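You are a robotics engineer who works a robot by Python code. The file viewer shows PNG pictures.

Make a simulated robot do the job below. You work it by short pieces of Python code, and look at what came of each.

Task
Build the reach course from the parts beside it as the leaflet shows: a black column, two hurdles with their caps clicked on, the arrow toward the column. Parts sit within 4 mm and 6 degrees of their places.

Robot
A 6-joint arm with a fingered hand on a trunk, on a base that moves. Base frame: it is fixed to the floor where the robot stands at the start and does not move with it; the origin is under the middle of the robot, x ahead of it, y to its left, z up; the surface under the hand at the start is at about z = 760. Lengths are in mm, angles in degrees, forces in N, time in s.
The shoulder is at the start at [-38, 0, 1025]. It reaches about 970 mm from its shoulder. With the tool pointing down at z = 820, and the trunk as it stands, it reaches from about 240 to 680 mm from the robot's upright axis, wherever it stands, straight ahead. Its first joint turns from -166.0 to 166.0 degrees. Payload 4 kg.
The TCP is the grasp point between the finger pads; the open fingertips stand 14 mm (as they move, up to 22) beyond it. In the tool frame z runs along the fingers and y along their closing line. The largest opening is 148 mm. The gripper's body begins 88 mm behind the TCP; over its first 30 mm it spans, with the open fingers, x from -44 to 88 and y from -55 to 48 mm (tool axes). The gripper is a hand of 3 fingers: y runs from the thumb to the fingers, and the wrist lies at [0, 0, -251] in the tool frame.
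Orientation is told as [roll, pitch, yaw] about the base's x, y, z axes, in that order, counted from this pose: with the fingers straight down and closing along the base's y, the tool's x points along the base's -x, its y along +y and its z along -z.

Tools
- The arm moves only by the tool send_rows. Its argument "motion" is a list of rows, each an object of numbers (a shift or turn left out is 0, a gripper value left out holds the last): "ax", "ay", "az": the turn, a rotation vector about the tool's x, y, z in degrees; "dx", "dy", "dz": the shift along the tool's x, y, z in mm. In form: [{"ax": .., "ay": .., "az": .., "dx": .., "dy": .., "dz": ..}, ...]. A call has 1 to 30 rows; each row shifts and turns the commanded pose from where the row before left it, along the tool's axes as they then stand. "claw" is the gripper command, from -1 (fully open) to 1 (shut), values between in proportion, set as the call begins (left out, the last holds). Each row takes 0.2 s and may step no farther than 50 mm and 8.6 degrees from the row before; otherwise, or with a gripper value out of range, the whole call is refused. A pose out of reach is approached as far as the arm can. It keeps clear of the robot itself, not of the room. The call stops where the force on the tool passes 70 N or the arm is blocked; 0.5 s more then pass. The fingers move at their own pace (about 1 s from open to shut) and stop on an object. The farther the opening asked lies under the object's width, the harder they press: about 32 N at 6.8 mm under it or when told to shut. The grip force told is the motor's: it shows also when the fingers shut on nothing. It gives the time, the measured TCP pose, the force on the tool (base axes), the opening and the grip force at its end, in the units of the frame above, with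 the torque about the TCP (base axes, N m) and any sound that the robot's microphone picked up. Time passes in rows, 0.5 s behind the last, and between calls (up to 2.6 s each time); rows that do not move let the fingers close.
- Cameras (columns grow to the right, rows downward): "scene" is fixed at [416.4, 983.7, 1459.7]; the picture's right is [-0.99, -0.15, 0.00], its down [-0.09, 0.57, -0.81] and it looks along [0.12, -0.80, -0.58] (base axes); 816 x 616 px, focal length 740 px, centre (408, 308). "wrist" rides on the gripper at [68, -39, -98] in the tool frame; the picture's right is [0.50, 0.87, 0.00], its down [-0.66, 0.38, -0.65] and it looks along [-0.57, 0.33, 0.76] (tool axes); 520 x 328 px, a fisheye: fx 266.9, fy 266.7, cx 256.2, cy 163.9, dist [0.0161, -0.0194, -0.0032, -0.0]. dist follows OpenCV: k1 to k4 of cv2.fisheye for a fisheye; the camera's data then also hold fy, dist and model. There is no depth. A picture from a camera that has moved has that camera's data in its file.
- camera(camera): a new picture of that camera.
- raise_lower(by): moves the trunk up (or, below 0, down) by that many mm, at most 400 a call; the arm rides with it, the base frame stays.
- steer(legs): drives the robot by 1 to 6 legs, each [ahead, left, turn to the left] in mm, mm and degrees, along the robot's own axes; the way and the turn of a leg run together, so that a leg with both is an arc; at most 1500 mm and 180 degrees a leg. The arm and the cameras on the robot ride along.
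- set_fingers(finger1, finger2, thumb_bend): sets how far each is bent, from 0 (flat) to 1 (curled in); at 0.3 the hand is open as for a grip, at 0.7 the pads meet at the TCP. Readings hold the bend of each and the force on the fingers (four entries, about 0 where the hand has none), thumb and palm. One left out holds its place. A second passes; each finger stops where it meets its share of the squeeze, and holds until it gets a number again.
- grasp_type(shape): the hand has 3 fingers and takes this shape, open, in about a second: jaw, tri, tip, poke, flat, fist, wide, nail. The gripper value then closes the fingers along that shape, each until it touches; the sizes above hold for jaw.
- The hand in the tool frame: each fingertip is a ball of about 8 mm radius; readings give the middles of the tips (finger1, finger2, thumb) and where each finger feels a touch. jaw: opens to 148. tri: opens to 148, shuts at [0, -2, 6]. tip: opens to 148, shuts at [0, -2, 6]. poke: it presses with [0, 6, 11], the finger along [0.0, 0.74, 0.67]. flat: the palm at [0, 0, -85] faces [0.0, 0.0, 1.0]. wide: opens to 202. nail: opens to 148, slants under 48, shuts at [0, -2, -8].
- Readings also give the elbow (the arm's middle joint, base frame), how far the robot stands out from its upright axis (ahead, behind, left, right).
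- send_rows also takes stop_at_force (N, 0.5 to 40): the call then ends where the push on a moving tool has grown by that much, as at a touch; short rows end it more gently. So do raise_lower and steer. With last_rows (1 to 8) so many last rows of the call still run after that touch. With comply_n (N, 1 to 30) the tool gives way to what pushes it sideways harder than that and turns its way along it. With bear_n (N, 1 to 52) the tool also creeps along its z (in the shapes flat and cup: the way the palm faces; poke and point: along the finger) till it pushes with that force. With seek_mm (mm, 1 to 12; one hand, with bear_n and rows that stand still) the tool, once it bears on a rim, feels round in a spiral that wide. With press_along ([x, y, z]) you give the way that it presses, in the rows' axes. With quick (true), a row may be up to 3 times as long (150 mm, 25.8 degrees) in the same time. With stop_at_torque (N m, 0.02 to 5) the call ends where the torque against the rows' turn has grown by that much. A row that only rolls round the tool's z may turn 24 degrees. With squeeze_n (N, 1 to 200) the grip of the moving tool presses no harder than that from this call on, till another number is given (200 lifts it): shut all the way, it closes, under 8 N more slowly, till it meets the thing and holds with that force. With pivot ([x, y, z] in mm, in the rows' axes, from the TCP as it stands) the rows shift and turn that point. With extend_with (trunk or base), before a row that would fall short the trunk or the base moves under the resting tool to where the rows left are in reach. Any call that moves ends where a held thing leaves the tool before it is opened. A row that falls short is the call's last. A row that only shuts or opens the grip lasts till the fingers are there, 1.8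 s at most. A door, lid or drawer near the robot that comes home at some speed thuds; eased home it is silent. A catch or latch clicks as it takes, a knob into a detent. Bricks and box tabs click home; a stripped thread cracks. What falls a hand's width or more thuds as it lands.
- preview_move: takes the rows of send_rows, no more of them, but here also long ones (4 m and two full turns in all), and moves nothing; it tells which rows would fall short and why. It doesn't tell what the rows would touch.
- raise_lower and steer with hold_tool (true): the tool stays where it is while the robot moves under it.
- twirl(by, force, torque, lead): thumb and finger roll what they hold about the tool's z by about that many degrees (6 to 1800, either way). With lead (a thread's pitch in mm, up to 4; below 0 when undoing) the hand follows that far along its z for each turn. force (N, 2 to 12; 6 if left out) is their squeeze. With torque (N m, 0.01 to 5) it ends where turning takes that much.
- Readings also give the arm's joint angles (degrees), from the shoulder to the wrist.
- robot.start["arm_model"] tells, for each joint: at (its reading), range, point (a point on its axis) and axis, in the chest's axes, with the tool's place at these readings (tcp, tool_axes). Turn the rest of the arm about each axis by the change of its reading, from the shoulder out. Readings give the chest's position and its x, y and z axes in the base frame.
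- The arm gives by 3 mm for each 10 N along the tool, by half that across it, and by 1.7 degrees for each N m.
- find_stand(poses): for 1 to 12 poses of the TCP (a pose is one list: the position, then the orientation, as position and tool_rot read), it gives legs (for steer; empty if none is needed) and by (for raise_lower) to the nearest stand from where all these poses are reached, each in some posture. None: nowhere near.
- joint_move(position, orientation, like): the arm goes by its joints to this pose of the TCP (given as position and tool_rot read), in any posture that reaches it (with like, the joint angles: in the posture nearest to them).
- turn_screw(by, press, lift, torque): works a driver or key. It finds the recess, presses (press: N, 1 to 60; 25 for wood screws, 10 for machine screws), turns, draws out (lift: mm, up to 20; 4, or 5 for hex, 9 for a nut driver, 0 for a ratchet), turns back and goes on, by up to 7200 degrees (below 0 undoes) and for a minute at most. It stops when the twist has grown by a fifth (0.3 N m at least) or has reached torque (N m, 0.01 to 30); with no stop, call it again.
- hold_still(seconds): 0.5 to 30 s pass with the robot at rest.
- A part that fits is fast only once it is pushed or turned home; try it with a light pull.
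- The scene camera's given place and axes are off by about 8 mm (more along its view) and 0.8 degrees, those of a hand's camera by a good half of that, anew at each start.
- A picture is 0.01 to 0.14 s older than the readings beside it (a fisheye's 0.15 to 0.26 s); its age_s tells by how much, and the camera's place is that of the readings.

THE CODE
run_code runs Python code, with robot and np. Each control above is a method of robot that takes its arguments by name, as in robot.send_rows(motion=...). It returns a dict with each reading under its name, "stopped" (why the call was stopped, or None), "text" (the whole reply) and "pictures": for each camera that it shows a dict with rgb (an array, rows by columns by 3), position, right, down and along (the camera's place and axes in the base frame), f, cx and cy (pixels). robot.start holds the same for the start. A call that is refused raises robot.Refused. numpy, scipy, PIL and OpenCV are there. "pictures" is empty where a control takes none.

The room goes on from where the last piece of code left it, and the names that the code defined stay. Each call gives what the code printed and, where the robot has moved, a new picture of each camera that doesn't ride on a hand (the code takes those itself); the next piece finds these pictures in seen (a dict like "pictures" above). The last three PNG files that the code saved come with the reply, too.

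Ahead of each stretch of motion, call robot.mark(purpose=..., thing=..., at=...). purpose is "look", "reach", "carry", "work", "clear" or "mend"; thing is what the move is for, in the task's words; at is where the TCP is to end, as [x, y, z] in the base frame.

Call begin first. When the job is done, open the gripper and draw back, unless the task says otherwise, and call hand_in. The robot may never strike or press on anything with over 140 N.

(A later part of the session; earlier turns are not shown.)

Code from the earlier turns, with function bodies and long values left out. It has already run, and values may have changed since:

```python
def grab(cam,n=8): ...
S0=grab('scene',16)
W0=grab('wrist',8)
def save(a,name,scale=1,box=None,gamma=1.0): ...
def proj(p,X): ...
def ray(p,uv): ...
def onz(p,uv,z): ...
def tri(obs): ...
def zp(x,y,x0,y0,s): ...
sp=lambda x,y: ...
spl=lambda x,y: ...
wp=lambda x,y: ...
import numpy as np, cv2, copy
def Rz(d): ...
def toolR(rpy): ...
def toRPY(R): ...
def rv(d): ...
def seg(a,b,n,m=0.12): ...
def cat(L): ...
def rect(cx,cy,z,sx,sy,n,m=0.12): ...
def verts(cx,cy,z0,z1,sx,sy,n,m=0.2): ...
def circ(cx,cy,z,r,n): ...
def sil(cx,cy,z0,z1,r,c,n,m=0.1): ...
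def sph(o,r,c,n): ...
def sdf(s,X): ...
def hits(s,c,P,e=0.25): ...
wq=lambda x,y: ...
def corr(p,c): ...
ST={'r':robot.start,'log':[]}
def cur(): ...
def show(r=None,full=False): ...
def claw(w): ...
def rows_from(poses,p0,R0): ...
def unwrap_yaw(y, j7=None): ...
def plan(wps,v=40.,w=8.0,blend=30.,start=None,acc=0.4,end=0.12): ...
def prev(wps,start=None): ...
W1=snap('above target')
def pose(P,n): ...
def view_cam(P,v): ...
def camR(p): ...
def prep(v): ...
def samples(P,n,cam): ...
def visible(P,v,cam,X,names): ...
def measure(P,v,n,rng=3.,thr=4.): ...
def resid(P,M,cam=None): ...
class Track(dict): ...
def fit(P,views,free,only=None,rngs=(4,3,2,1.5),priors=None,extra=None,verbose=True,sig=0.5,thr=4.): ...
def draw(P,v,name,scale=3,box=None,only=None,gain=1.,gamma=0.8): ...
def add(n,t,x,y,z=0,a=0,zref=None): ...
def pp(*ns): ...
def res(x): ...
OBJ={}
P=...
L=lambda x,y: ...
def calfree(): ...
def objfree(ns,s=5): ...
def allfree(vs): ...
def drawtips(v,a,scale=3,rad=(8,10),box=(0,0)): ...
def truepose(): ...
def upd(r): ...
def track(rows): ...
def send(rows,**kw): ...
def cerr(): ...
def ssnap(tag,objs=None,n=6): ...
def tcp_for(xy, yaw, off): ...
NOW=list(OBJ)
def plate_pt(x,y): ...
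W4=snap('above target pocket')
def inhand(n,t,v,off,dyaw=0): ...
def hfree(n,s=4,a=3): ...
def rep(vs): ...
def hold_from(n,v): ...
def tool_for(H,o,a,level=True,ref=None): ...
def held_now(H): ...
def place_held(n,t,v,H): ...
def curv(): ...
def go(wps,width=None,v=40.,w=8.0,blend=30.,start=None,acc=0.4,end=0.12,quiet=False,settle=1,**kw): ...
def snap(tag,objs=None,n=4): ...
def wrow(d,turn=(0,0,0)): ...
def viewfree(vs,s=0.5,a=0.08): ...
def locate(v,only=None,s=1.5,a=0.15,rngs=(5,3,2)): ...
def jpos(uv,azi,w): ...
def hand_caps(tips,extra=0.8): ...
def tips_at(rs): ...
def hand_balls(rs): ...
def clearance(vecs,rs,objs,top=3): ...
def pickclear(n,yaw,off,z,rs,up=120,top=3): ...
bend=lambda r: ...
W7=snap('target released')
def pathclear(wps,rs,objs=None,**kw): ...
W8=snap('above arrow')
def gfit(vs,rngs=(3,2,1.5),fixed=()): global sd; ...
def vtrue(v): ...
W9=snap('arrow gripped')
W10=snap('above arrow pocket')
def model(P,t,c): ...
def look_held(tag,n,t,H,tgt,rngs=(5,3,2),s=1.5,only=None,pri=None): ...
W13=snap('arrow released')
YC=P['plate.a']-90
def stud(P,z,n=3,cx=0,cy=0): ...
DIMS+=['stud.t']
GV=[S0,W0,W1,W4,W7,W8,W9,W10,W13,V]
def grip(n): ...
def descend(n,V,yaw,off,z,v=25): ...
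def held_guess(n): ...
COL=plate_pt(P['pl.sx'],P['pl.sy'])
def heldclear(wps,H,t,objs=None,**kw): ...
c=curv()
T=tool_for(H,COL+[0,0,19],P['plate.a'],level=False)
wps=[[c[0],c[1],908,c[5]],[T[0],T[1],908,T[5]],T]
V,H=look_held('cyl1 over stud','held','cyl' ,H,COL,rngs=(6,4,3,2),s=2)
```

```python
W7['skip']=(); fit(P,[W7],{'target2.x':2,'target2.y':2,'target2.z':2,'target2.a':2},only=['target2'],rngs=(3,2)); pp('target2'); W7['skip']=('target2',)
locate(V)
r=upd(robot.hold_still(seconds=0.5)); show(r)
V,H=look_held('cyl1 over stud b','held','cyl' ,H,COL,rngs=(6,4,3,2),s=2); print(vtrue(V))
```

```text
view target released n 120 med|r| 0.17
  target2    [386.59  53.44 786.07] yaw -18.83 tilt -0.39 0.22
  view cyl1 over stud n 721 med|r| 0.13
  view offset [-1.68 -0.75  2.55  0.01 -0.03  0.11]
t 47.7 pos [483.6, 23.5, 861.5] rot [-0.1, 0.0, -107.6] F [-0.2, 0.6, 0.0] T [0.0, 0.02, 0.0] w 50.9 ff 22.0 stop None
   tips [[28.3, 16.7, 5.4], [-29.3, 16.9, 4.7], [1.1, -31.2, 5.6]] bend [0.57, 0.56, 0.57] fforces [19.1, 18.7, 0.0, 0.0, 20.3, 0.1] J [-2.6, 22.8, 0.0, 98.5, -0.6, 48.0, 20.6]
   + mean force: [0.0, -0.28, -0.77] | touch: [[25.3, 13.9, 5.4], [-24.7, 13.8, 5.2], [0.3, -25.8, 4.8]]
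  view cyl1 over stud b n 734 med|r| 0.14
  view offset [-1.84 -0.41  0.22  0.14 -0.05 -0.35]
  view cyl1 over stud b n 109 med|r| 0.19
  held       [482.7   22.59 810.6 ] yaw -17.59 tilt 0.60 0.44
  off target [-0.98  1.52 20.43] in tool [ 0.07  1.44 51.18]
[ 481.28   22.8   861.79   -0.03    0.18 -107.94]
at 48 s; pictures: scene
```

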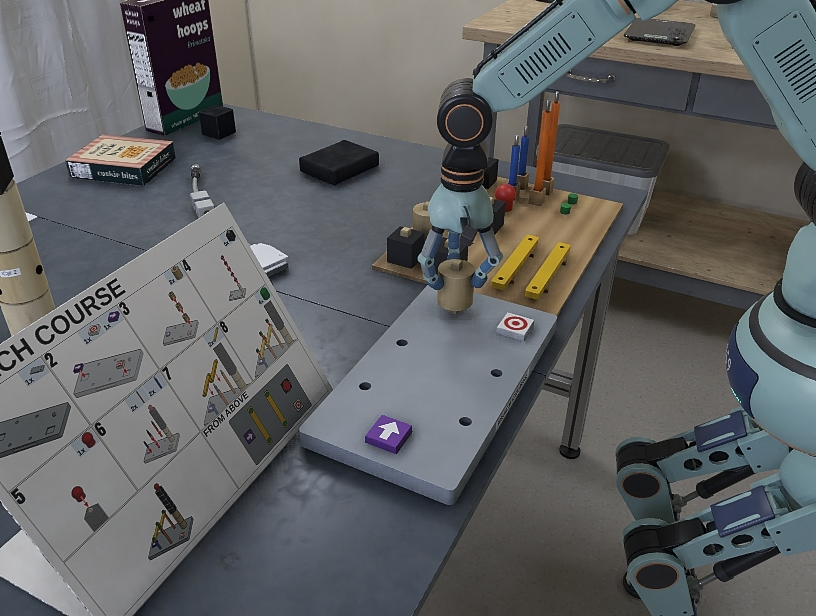

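```python
def insert_rows(V,H,tgt,a,gap,depth,step=4.,level=True):
    """rows from the view's true pose: to gap over the target, then straight down by depth"""
    s=vtrue(V); T=tool_for(H,np.array(tgt)+[0,0,gap],a,level=level); d=np.linalg.norm(T[:3]-s[:3]); n=max(1,int(np.ceil(d/5)))
    Q=[s+(T-s)*(i+1)/n for i in range(n)]; m=int(np.ceil(depth/step)); Q+=[T-np.array([0,0,depth*(i+1)/m,0,0,0]) for i in range(m)]
    return rows_from([(q[:3],toolR(q[3:])) for q in Q],s[:3],toolR(s[3:]))
r=send(insert_rows(V,H,COL,P['plate.a'],14,19),stop_at_force=10); show(r)
V,H=look_held('cyl1 on stud','held','cyl' ,H,COL,rngs=(6,4,3,2),s=2); V['skip']=(); draw(P,V,'a.png',3)
```

```text
t 49.9 pos [483.7, 21.8, 841.4] rot [0.5, -0.3, -108.4] F [-3.0, 1.1, 2.6] T [0.05, 0.11, 0.02] w 51.5 ff 22.1 stop stopped in row 7: the force on the tool changed by as much as was asked; the commanded pose now lies on the row's line, as far along as the tool got
   tips [[27.8, 16.1, 4.9], [-28.8, 15.8, 6.0], [-0.1, -31.8, 4.9]] bend [0.57, 0.57, 0.56] fforces [18.9, 20.0, 0.0, 0.0, 23.5, 0.0] J [-2.7, 24.7, 0.0, 99.1, -1.5, 45.1, 22.1]
   + touch: [[24.8, 12.8, 4.9], [-25.4, 12.4, 5.2], [0.2, -27.3, 4.8]] | joints allow a turn about the tool's z of: [150.0, -190.0] | stopped in row 7: the force on the tool changed by as much as was asked; the commanded pose now lies on the row's line, as far along as the tool got
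  view cyl1 on stud n 684 med|r| 0.14
  view offset [-0.31 -0.99  0.12  0.05  0.03  0.05]
  view cyl1 on stud n 109 med|r| 0.20
  held       [483.64  20.83 790.78] yaw -17.88 tilt -0.11 0.32
  off target [-0.04 -0.24  0.6 ] in tool [-0.08  0.27 50.81]
at 50 s; pictures: scene, a.png
```

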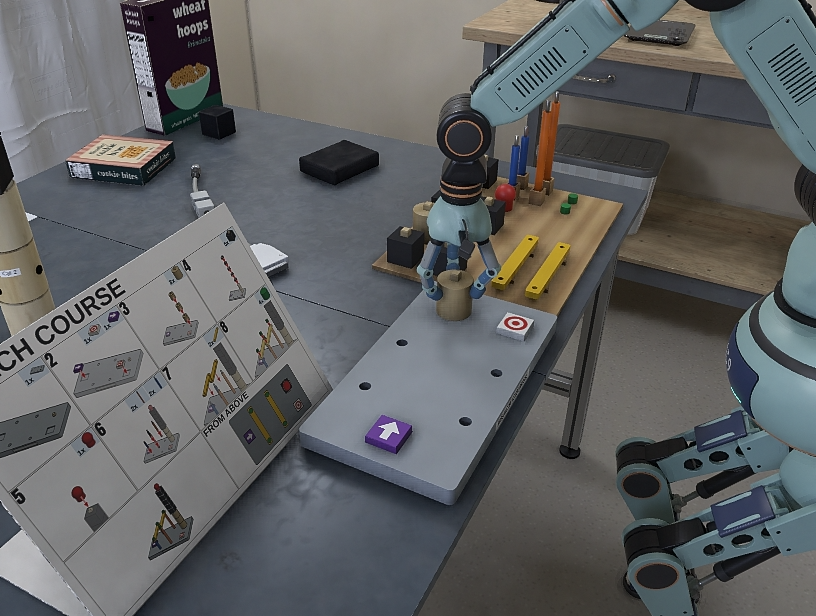

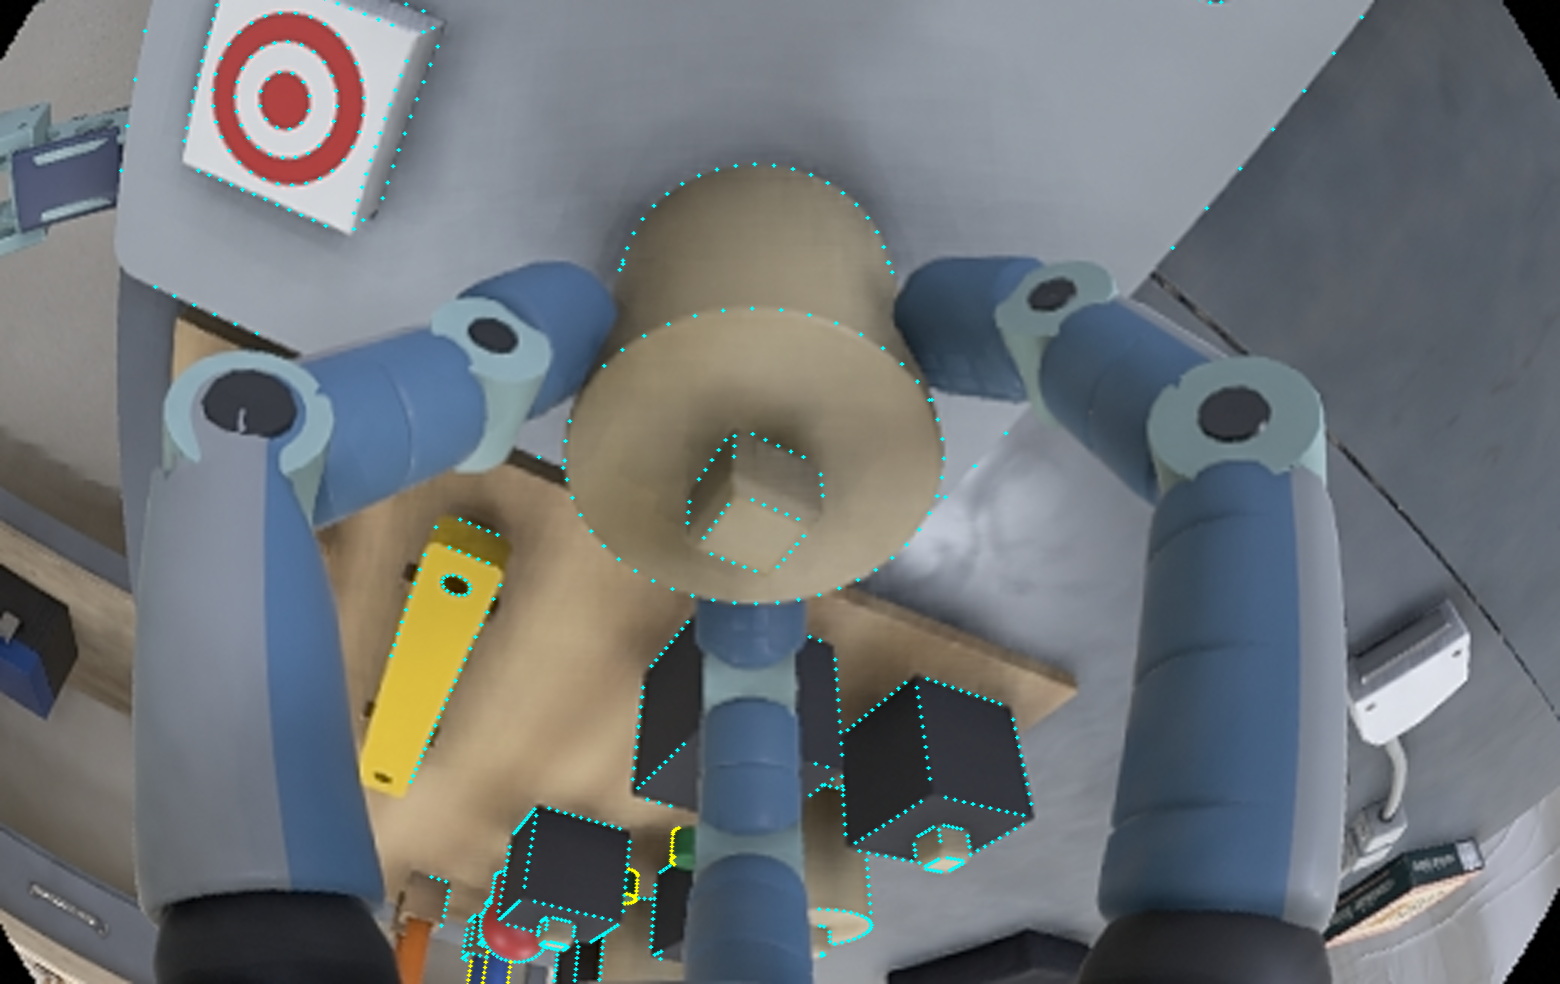

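```python
robot.mark(purpose='work',thing='first wooden cylinder',at=[483,21,840])
r=send([wrow([-0.3,0.1,-3]),wrow([0,0,-3]),{},{}]); show(r)
V,H=look_held('cyl1 pressed','held','cyl' ,H,COL,rngs=(4,3,2),s=2)
```

```text
t 50.7 pos [483.3, 20.6, 841.5] rot [0.5, -0.3, -108.5] F [-1.2, 2.3, 14.7] T [0.12, 0.19, -0.04] w 52.1 ff 22.4 stop None
   tips [[29.3, 15.7, 4.9], [-28.4, 15.7, 5.5], [-0.1, -31.8, 4.9]] bend [0.57, 0.57, 0.56] fforces [20.4, 20.0, 0.0, 0.0, 24.9, 0.0] J [-2.6, 24.8, 0.0, 99.1, -1.4, 44.8, 22.0]
   + mean force: [-2.3, 2.28, 15.06] | touch: [[24.9, 13.0, 4.6], [-24.8, 13.5, 5.4], [-0.7, -26.9, 5.1]] | joints allow a turn about the tool's z of: [150.0, -190.0]
  view cyl1 pressed n 687 med|r| 0.14
  view offset [-0.19  0.06 -0.66  0.09 -0.16  0.18]
  view cyl1 pressed n 110 med|r| 0.21
  held       [483.63  20.81 790.71] yaw -17.96 tilt -0.02 0.31
  off target [-0.04 -0.26  0.53] in tool [ 0.07  0.03 50.13]
at 51 s; pictures: scene
```

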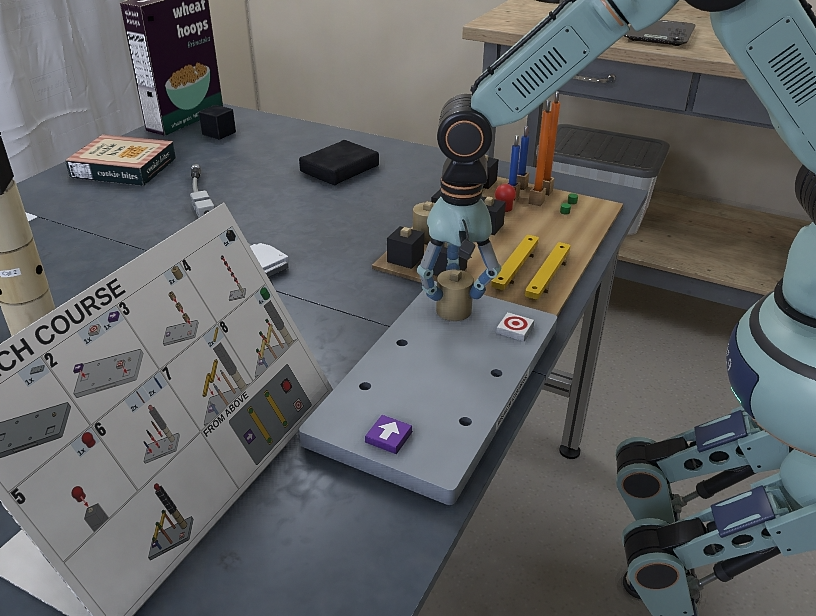

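```python
def go(wps,width=None,v=40.,w=8.0,blend=30.,start=None,acc=0.4,end=0.12,quiet=False,settle=2,pre=(),**kw):
    rows,Q=plan(wps,v,w,blend,start,acc,end); rows=list(pre)+rows+[{}]*settle
    if width is not None: kw['claw']=claw(width)
    while rows:
        r=send(rows[:30],**kw); rows=rows[30:]
        if r['stopped']: break
    if not quiet: show(r); print('   est',curv(),'err',curv()-Q[-1],'rows',len(Q))
    return r
def unload(V):
    s=vtrue(V); r=ST['r']; F=np.array(r.get('mean force',r['contact_force']),float); s[:3]-=F*[0.15,0.15,0.3]; s[3:5]-=1.7*np.array(r['ft_torque'][:2]); return s
def fixpart(n,t):
    o,R=pose(P,'held'); add(n,t,*o,P['held.a']); NOW.append(n)
fixpart('c1','cyl')
o=pose(P,'cylBack')[0]; s=unload(V)
wps=[[s[0],s[1],895,s[5]],[o[0],o[1],890,YC],[o[0],o[1],858,YC]]
print(pathclear(wps,43,blend=[22,22],start=s))
robot.mark(purpose='reach',thing='second wooden cylinder',at=[o[0],o[1],821])
r=go(wps,blend=[22,22],width=71,start=s,pre=[{}])
V=snap('above cylBack'); locate(V); fit(P,[V],objfree(['cylBack'],1),only=['cylBack'],rngs=(3,2)); pp('cylBack'); draw(P,V,'a.png',3)
```

```text
[(4.9, 'f1', 'c1'), (17.6, 'f2', 'cylBack'), (33.3, 'f1', 'cubeFL')]
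t 55.5 pos [559.0, -243.0, 856.4] rot [-0.2, 0.1, -108.5] F [-0.3, 0.4, 0.6] T [-0.04, 0.01, 0.01] w 70.9 ff 0.0 stop None
   tips [[38.1, 22.9, 6.8], [-37.0, 20.3, 6.3], [0.2, -43.6, 6.1]] bend [0.51, 0.51, 0.51] fforces [0.0, 0.0, 0.0, 0.0, 0.1, 0.0] J [23.0, 41.9, 0.0, 64.3, 4.7, 64.0, -6.2]
   + mean force: [0.13, -0.29, -0.29] | joints allow a turn about the tool's z of: [170.0, -160.0]
   est [ 559.28 -242.21  856.     -0.2     0.12 -108.52] err [-0.65 -0.92 -2.   -0.2   0.12 -0.12] rows 12
  view above cylBack n 762 med|r| 0.19
  view offset [-0.58  0.03  0.36  0.02 -0.05  0.02]
  view above cylBack n 126 med|r| 0.33
  cylBack    [ 559.93 -241.2   769.63] yaw -17.94 tilt 0.00 0.00
at 55 s; pictures: scene, a.png
```

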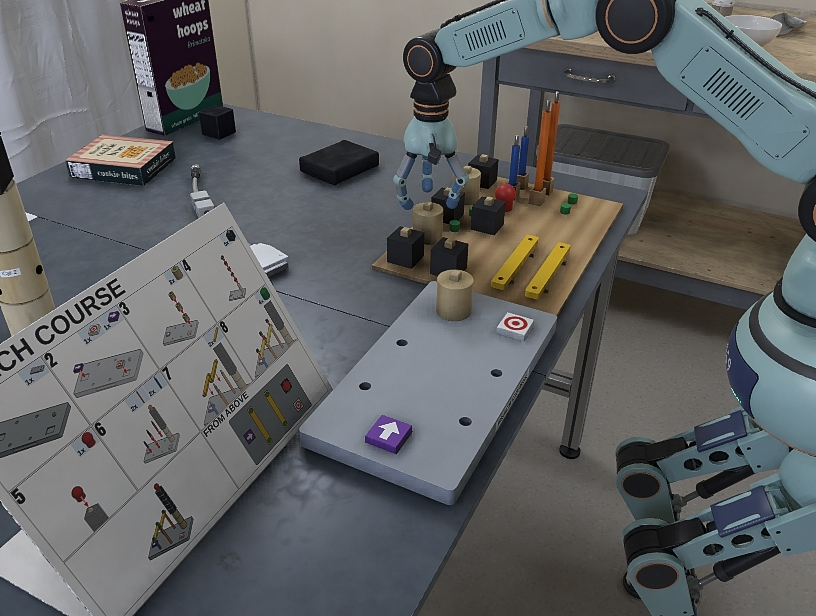

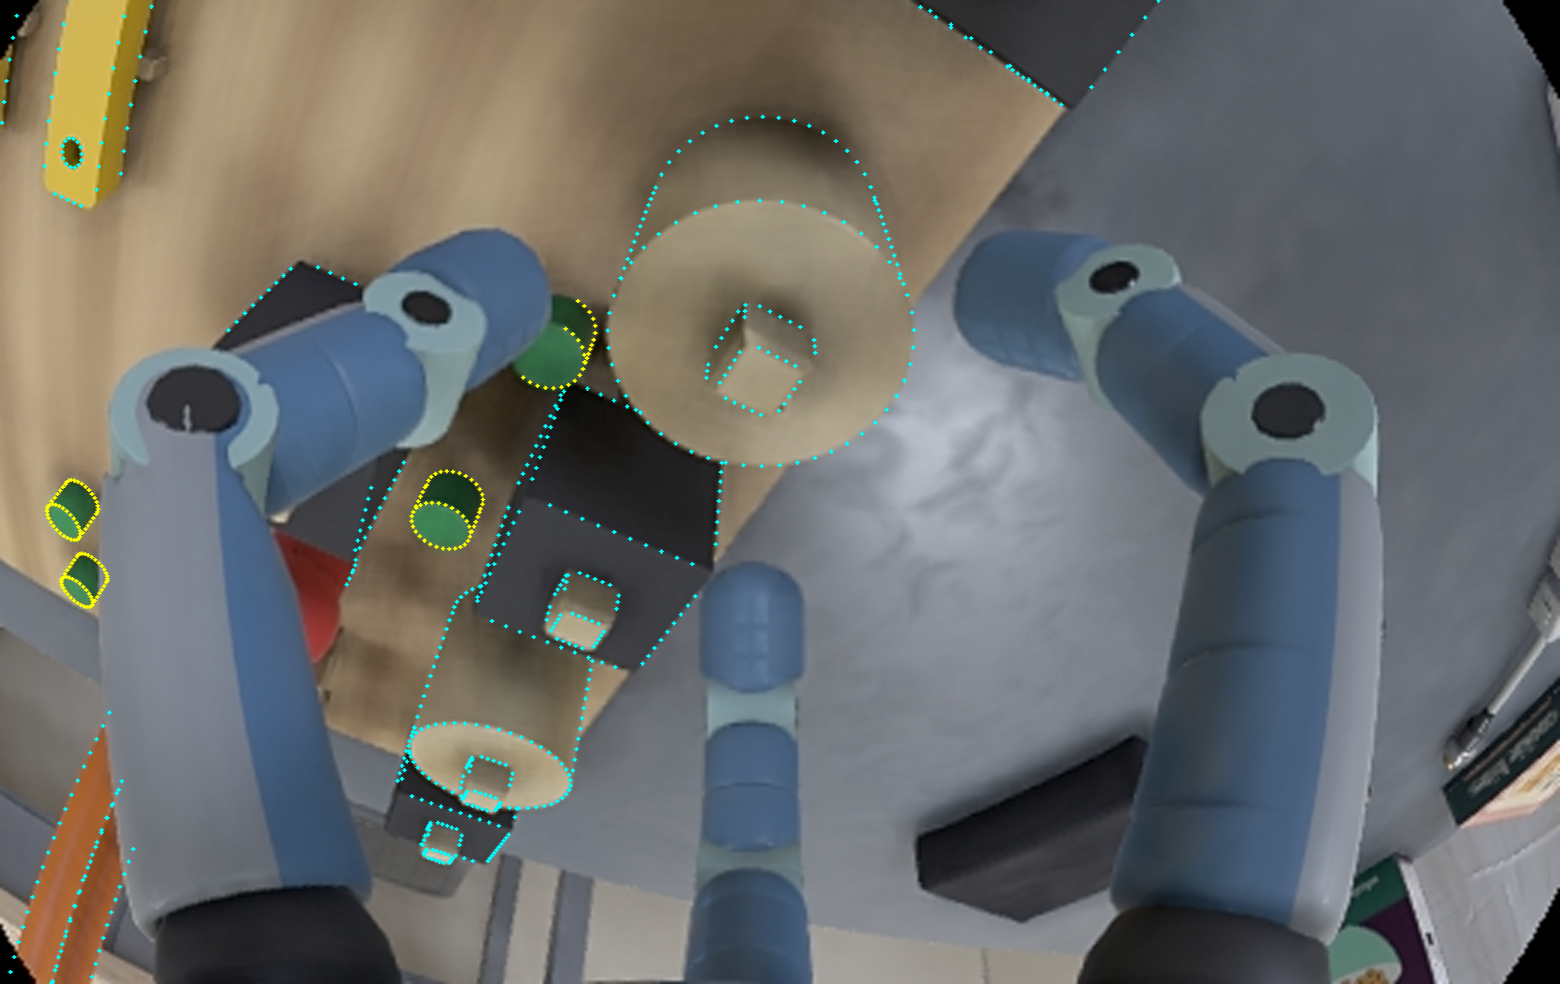

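```python
def coltop(n):
    o,R=pose(P,n); return o+R@np.array([0,0,P[OBJ[n]+'.h']])
def carry_to_col(n,t,H,below,thing,rs,gap=18,lift=908,via=None):
    tgt=coltop(below); c=curv(); a=P[below+'.a']; T=tool_for(H,tgt+[0,0,gap],a,level=False)
    top=max(lift,T[2]+22); d=T[:2]-c[:2]; u=d/np.linalg.norm(d)
    wps=[[c[0],c[1],lift,c[5]]]+(via or [])+([[*(T[:2]-u*85),top,T[5]]] if top>lift+5 else [])+[[T[0],T[1],top,T[5]],T]
    bl=[30]*(len(wps)-2)+[16]
    if len(wps)>3: bl[-2]=50
    hc=pathclear(wps,rs,blend=bl); oc=heldclear(wps,H,t,blend=bl); print(hc,oc)
    assert oc[0][0]>3.5 and hc[0][0]>2
    robot.mark(purpose='carry',thing=thing,at=[T[0],T[1],T[2]-gap])
    r=go(wps,blend=bl)
    V,H=look_held(n+' over','held',t,H,tgt,rngs=(6,4,3,2),s=2); V['skip']=()
    draw(P,V,'a.png',3); return V,H,tgt,a
descend('cylBack',V,YC,(0,0),821); H=held_guess('cylBack'); print(H[0])
r=grip(22); NOW.remove('cylBack')
V,H,tgt,a=carry_to_col('cylBack','cyl',H,'c1','second wooden cylinder',34)
```

```text
t 56.5 pos [561.0, -240.8, 820.8] rot [0.0, -0.5, -108.5] F [0.6, -0.1, 0.3] T [0.05, 0.02, 0.03] w 70.9 ff 0.0 stop None
   tips [[38.1, 22.9, 6.8], [-37.0, 20.3, 6.3], [0.2, -43.6, 6.1]] bend [0.51, 0.51, 0.51] fforces [0.1, 0.0, 0.0, 0.1, 0.0, 0.0] J [22.4, 44.6, 0.0, 65.3, 4.3, 60.1, -5.7]
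   + joints allow a turn about the tool's z of: [170.0, -160.0]
   est [ 560.64 -240.66  821.     -0.01   -0.43 -108.51] err [ 0.71  0.54  0.   -0.01 -0.43 -0.12] rows 4
[-0.35 -0.49 51.38]
t 57.8 pos [561.1, -240.8, 820.9] rot [0.1, -0.5, -108.5] F [0.5, -1.2, 1.2] T [0.0, -0.01, 0.0] w 50.3 ff 22.2 stop None
   tips [[27.6, 17.7, 6.1], [-27.3, 17.4, 5.7], [-0.4, -33.4, 5.8]] bend [0.57, 0.57, 0.56] fforces [13.8, 14.7, 0.0, 0.0, 15.5, 0.0] J [22.4, 44.6, 0.0, 65.3, 4.3, 60.1, -5.7]
   + mean force: [0.16, -0.07, -0.18] | touch: [[23.8, 14.5, 5.9], [-23.2, 14.2, 6.9], [0.0, -27.8, 5.8]] | joints allow a turn about the tool's z of: [170.0, -160.0]
[(17.8, 'f1', 'cubeFL'), (19.8, 'f2', 'cubeBack'), (46.5, 'th', 'cap4')] [(8.2, 'c1'), (23.5, 'cap4'), (37.1, 'cubeFL')]
t 60.8 pos [483.8, 20.1, 920.3] rot [0.5, 0.3, -108.5] F [0.3, -0.6, -0.1] T [-0.01, 0.0, 0.02] w 50.9 ff 22.5 stop None
   tips [[27.7, 15.7, 4.8], [-27.3, 15.6, 5.0], [-0.4, -33.4, 5.8]] bend [0.57, 0.57, 0.56] fforces [18.3, 20.3, 0.0, 0.0, 21.3, 0.1] J [-2.2, 18.0, 0.0, 95.6, -0.3, 55.2, 20.9]
   + mean force: [0.09, -0.32, -0.71] | touch: [[23.8, 13.3, 5.2], [-23.7, 14.2, 5.0], [-0.1, -28.1, 5.8]] | joints allow a turn about the tool's z of: [150.0, -190.0]
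   est [ 484.05   19.79  920.1     0.43    0.34 -108.48] err [-0.16 -1.2   0.74  0.43  0.34  0.04] rows 12
  view cylBack over n 982 med|r| 0.15
  view offset [-0.93 -0.27 -0.04  0.05  0.03  0.03]
  view cylBack over n 110 med|r| 0.24
  held       [483.34  19.87 869.25] yaw -17.38 tilt 0.29 -0.18
  off target [-0.3  -0.94 19.27] in tool [ 0.07 -0.24 50.81]
at 61 s; pictures: scene, a.png
```

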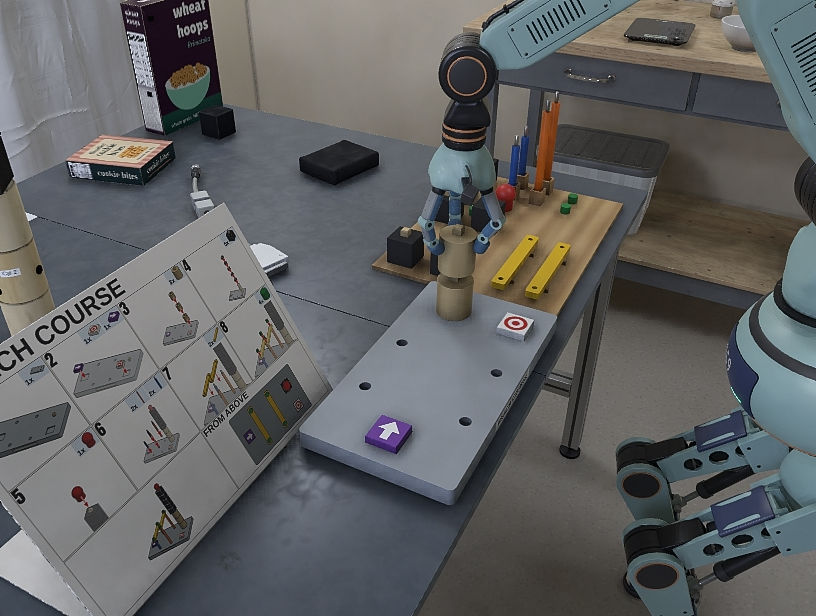

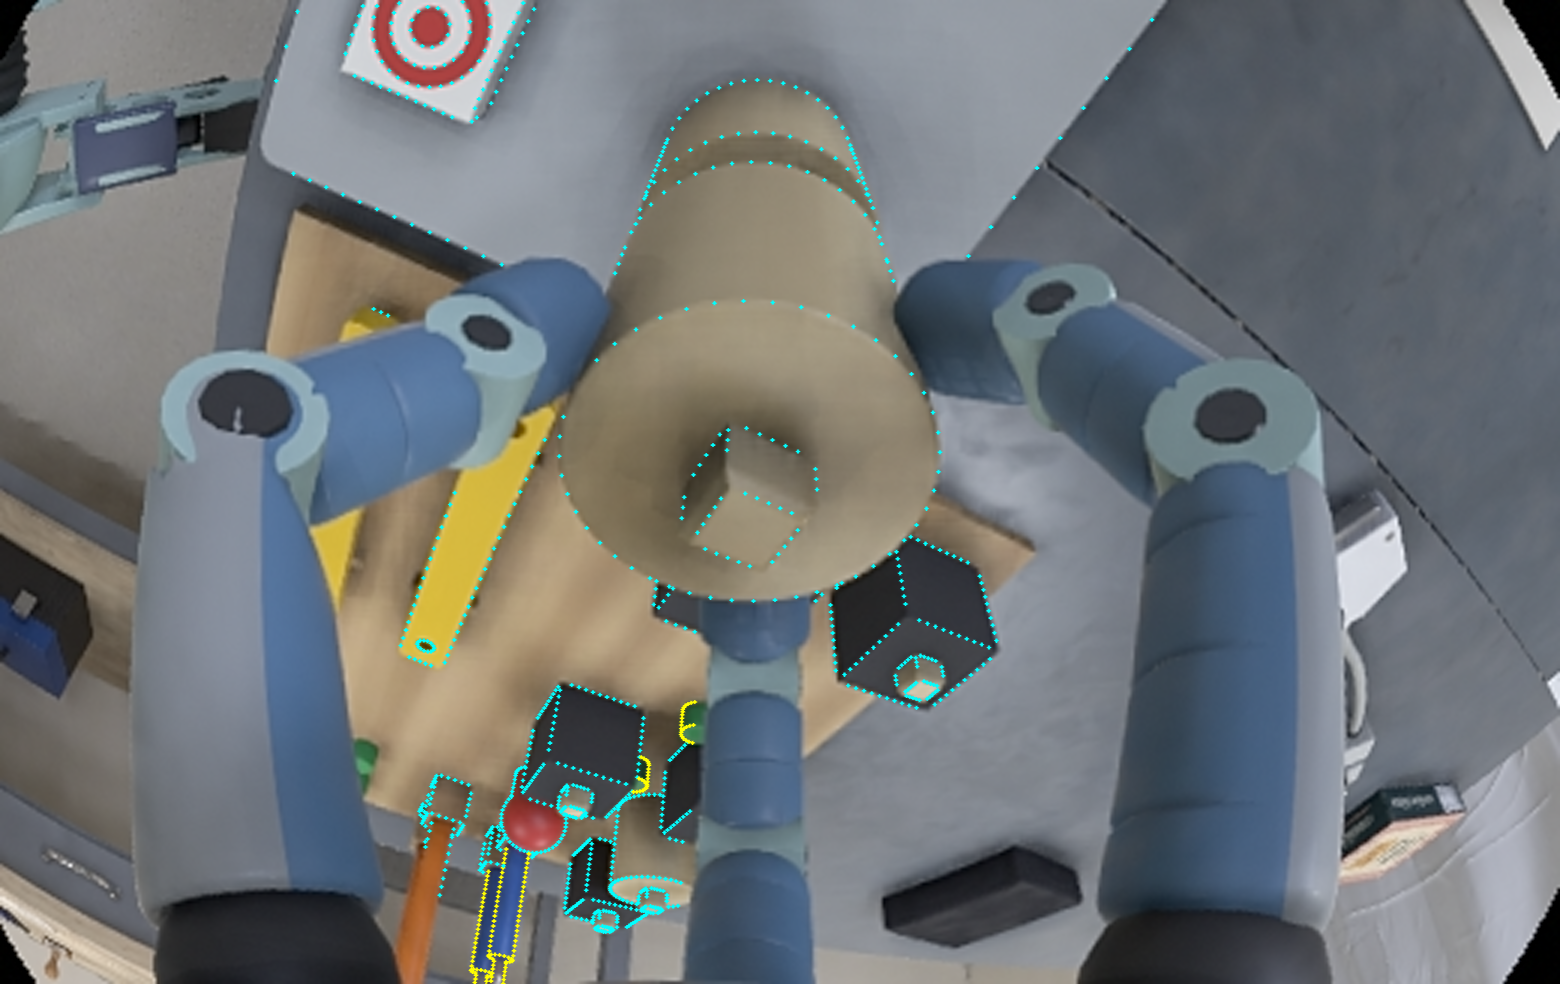

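```python
def seat(V,H,tgt,t,tag,force=12,yaw=None):
    r=send(insert_rows(V,H,tgt,P['plate.a'] if yaw is None else yaw,14,20),stop_at_force=force); show(r)
    V,H=look_held(tag,'held',t,H,tgt,rngs=(6,4,3,2),s=2); V['skip']=(); draw(P,V,'a.png',3); return V,H
V,H=seat(V,H,tgt,'cyl','cyl2 seated')
```

```text
t 63.1 pos [484.0, 20.8, 901.0] rot [-0.1, 0.2, -109.4] F [0.4, -0.5, 3.1] T [-0.04, 0.08, 0.0] w 50.5 ff 22.3 stop stopped in row 7: the force on the tool changed by as much as was asked; the commanded pose now lies on the row's line, as far along as the tool got
   tips [[26.9, 15.7, 4.7], [-27.9, 16.4, 4.9], [-0.4, -33.4, 5.8]] bend [0.57, 0.57, 0.56] fforces [19.8, 21.6, 0.0, 0.1, 23.5, 0.0] J [-2.5, 19.7, 0.0, 96.2, -0.5, 53.2, 22.1]
   + touch: [[23.7, 13.8, 5.6], [-23.8, 12.9, 3.7], [-0.4, -27.7, 5.2]] | joints allow a turn about the tool's z of: [150.0, -190.0] | stopped in row 7: the force on the tool changed by as much as was asked; the commanded pose now lies on the row's line, as far along as the tool got
  view cyl2 seated n 946 med|r| 0.16
  view offset [-1.21  0.08  0.69  0.04 -0.04  0.07]
  view cyl2 seated n 101 med|r| 0.28
  held       [482.94  21.43 850.99] yaw -18.92 tilt 0.09 0.28
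  off target [-0.7   0.62  1.01] in tool [-0.22 -0.56 50.41]
at 63 s; pictures: scene, a.png
```

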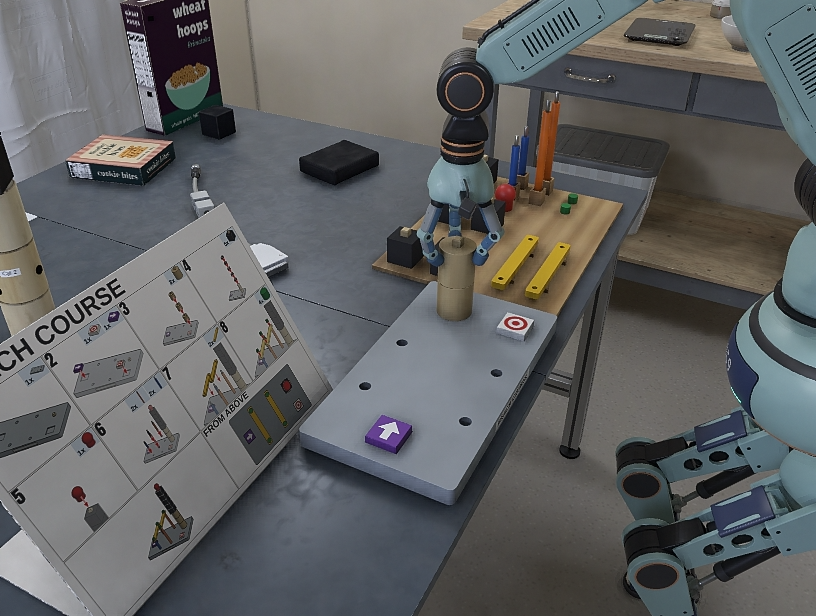

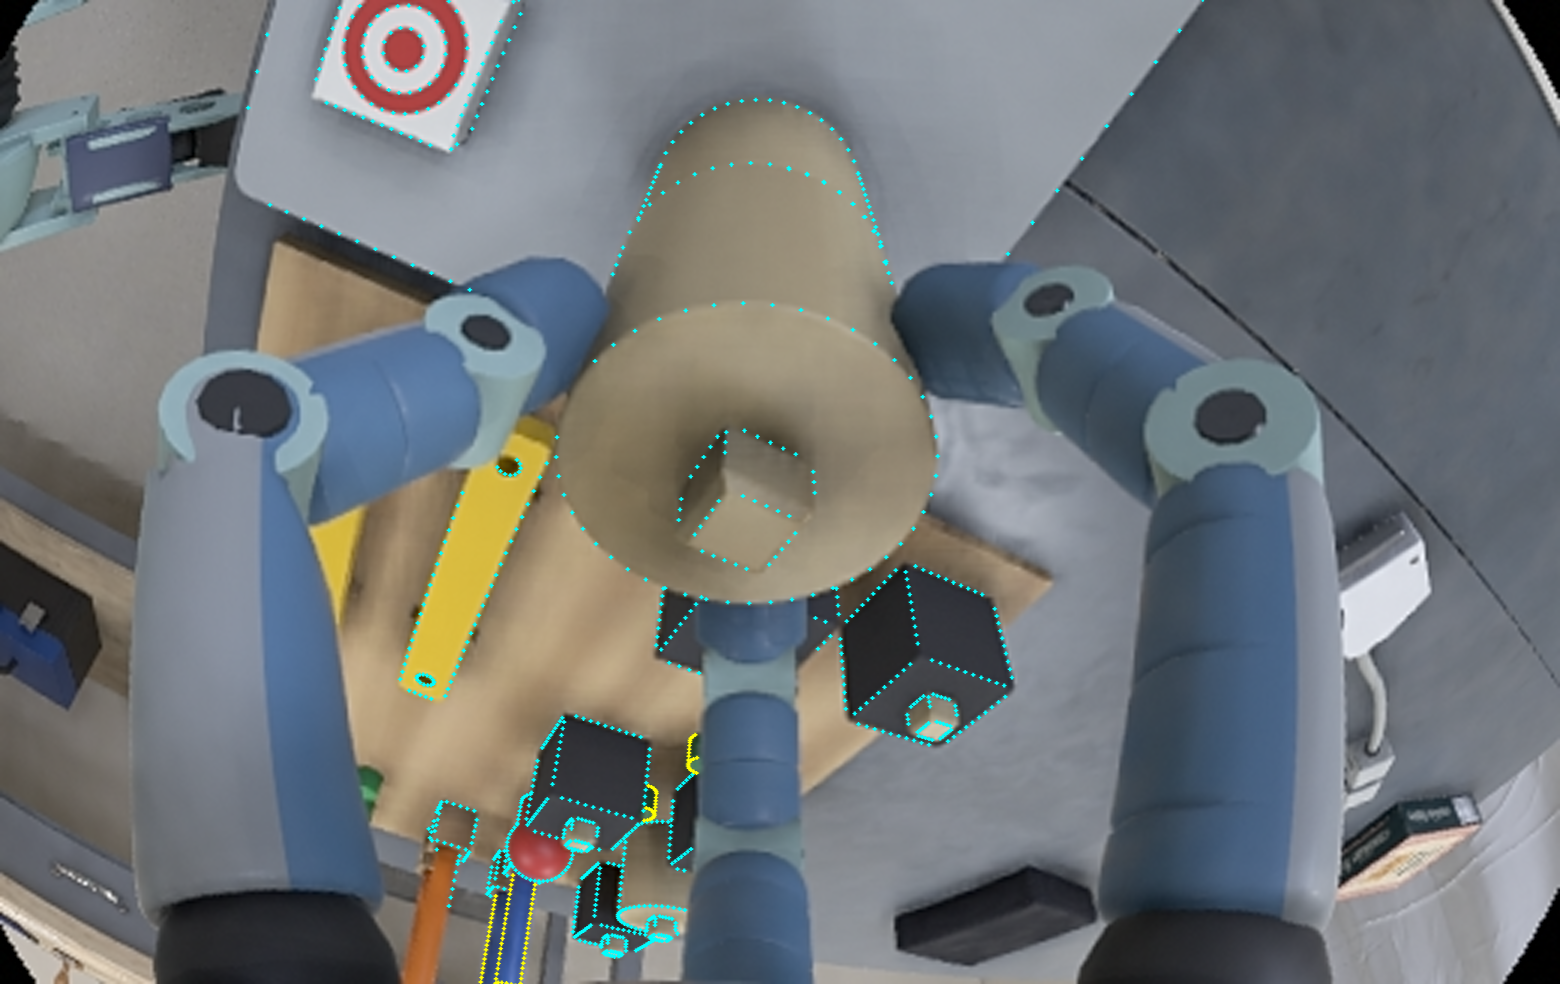

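```python
def leave_col(V,n,top,width,thing,yaw,off,hover,grasp_z,rs,mid=None):
    xy=tcp_for(pose(P,n)[0],yaw,off); s=unload(V); ztop=coltop(top)[2]+12+15+14
    d=xy-s[:2]; u=d/np.linalg.norm(d); wps=[[s[0],s[1],ztop,s[5]]]; bl=[18]
    if ztop>930: wps+=[[*(s[:2]+u*125),ztop,s[5]]]; bl+=[45]
    wps+=(mid or []); bl+=[40]*len(mid or [])
    wps+=[[*xy,hover+45,yaw],[*xy,hover,yaw]]; bl+=[25]
    cl=pathclear(wps,rs,blend=bl,start=s); print(cl); assert cl[0][0]>1
    robot.mark(purpose='reach',thing=thing,at=[*xy,grasp_z])
    r=go(wps,blend=bl,width=width,start=s,pre=[{}])
    V=snap('above '+n); locate(V); fit(P,[V],objfree([n],1),only=[n],rngs=(3,2)); pp(n); draw(P,V,'a.png',3); return V
fixpart('c2','cyl'); P['c2.z']=850.7
V=leave_col(V,'cylFar','c2',71,'third wooden cylinder',YC,(0,0),858,821,43)
```

```text
[(4.6, 'th', 'c2'), (17.6, 'f2', 'cylFar'), (33.2, 'f1', 'cubeBack')]
t 67.6 pos [501.1, -411.2, 858.5] rot [0.1, 0.1, -108.8] F [0.5, -0.3, -0.6] T [0.03, 0.02, -0.05] w 71.4 ff 0.1 stop None
   tips [[37.2, 22.2, 5.9], [-37.7, 21.7, 5.6], [0.3, -43.5, 6.7]] bend [0.51, 0.51, 0.51] fforces [0.0, 0.0, 0.0, 0.0, 0.0, 0.0] J [38.7, 50.0, 0.0, 50.8, 7.2, 70.8, -21.7]
   + mean force: [0.1, -0.19, -0.04] | joints allow a turn about the tool's z of: [190.0, -150.0]
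   est [ 501.06 -411.25  858.59    0.08    0.07 -108.83] err [-1.96  0.83  0.59  0.08  0.07 -0.43] rows 16
  view above cylFar n 542 med|r| 0.23
  view offset [-0.66  0.08  1.35  0.12 -0.06  0.05]
  view above cylFar n 120 med|r| 0.38
  cylFar     [ 503.09 -412.04  769.63] yaw -17.96 tilt 0.00 0.00
at 68 s; pictures: scene, a.png
```

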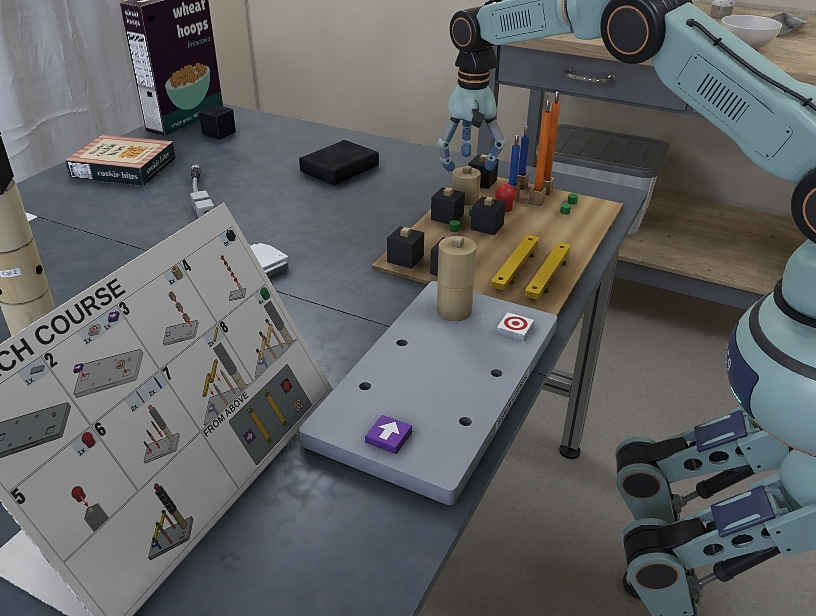

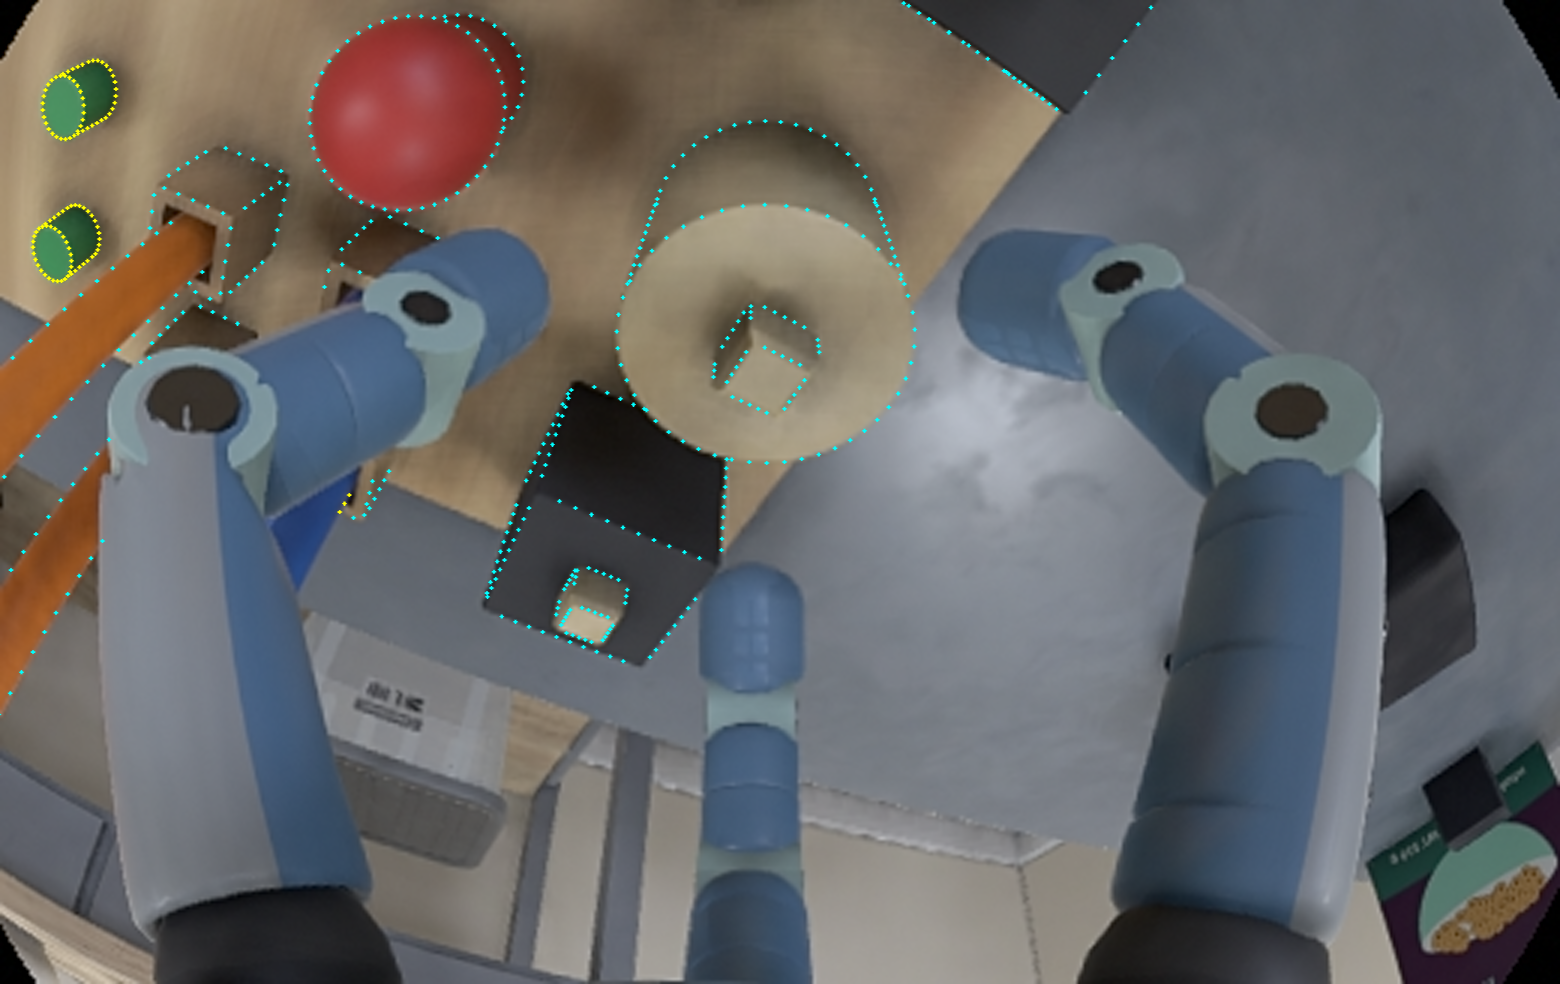

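```python
descend('cylFar',V,YC,(0,0),821); H=held_guess('cylFar'); print(H[0])
r=grip(22); NOW.remove('cylFar')
V,H,tgt,a=carry_to_col('cylFar','cyl',H,'c2','third wooden cylinder',34,lift=915)
```

```text
t 68.9 pos [504.6, -413.8, 819.7] rot [-0.4, -0.2, -108.3] F [0.2, 0.0, -0.7] T [0.01, 0.05, -0.01] w 71.4 ff 0.0 stop None
   tips [[37.2, 22.2, 5.9], [-37.7, 21.7, 5.6], [0.3, -43.5, 6.7]] bend [0.51, 0.51, 0.51] fforces [0.0, 0.0, 0.1, 0.0, 0.1, 0.0] J [38.1, 53.7, 0.0, 49.8, 6.8, 68.4, -21.8]
   + joints allow a turn about the tool's z of: [190.0, -150.0]
   est [ 505.35 -413.67  820.01   -0.42   -0.15 -108.32] err [ 2.26 -1.63 -0.99 -0.42 -0.15  0.07] rows 4
[ 0.97 -2.29 50.4 ]
t 70.2 pos [504.4, -413.8, 819.3] rot [-0.4, -0.2, -108.3] F [0.3, 0.8, -1.2] T [-0.01, 0.03, 0.0] w 50.3 ff 22.3 stop None
   tips [[28.3, 17.0, 5.5], [-27.5, 15.6, 6.2], [0.6, -32.8, 6.5]] bend [0.56, 0.57, 0.56] fforces [16.1, 16.2, 0.0, 0.0, 17.0, 0.1] J [38.1, 53.7, 0.0, 49.8, 6.8, 68.3, -21.8]
   + mean force: [-0.44, 0.17, -0.18] | touch: [[25.3, 13.5, 5.8], [-24.0, 12.8, 6.8], [0.7, -27.9, 6.1]] | joints allow a turn about the tool's z of: [190.0, -150.0]
[(17.1, 'f2', 'cubeFar'), (18.2, 'f1', 'cubeBack'), (26.5, 'th', 'knob')] [(8.1, 'c2'), (31.8, 'cap3'), (36.5, 'knob')]
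t 74.1 pos [481.6, 19.5, 976.0] rot [0.3, 0.0, -108.8] F [0.3, -0.2, 0.1] T [0.0, -0.04, -0.01] w 50.4 ff 21.8 stop None
   tips [[28.3, 17.0, 5.5], [-26.5, 15.8, 4.4], [0.1, -31.2, 6.1]] bend [0.56, 0.58, 0.56] fforces [19.2, 19.2, 0.0, 0.0, 19.5, 0.0] J [-2.5, 14.3, 0.0, 91.6, -0.5, 63.0, 21.5]
   + mean force: [0.59, -0.21, -0.98] | touch: [[24.5, 13.8, 5.5], [-23.8, 13.7, 4.5], [-0.2, -27.3, 4.8]] | joints allow a turn about the tool's z of: [150.0, -190.0]
   est [ 481.32   20.09  975.91    0.27    0.06 -108.75] err [-3.45  0.33 -2.47  0.27  0.06  0.53] rows 17
  view cylFar over n 1004 med|r| 0.17
  view offset [-0.13  0.37  0.07  0.03 -0.2   0.  ]
  view cylFar over n 106 med|r| 0.22
  held       [482.75  21.04 926.38] yaw -18.15 tilt -0.28 -0.88
  off target [-0.18 -0.39 16.41] in tool [ 0.92  0.91 49.6 ]
at 74 s; pictures: scene, a.png
```

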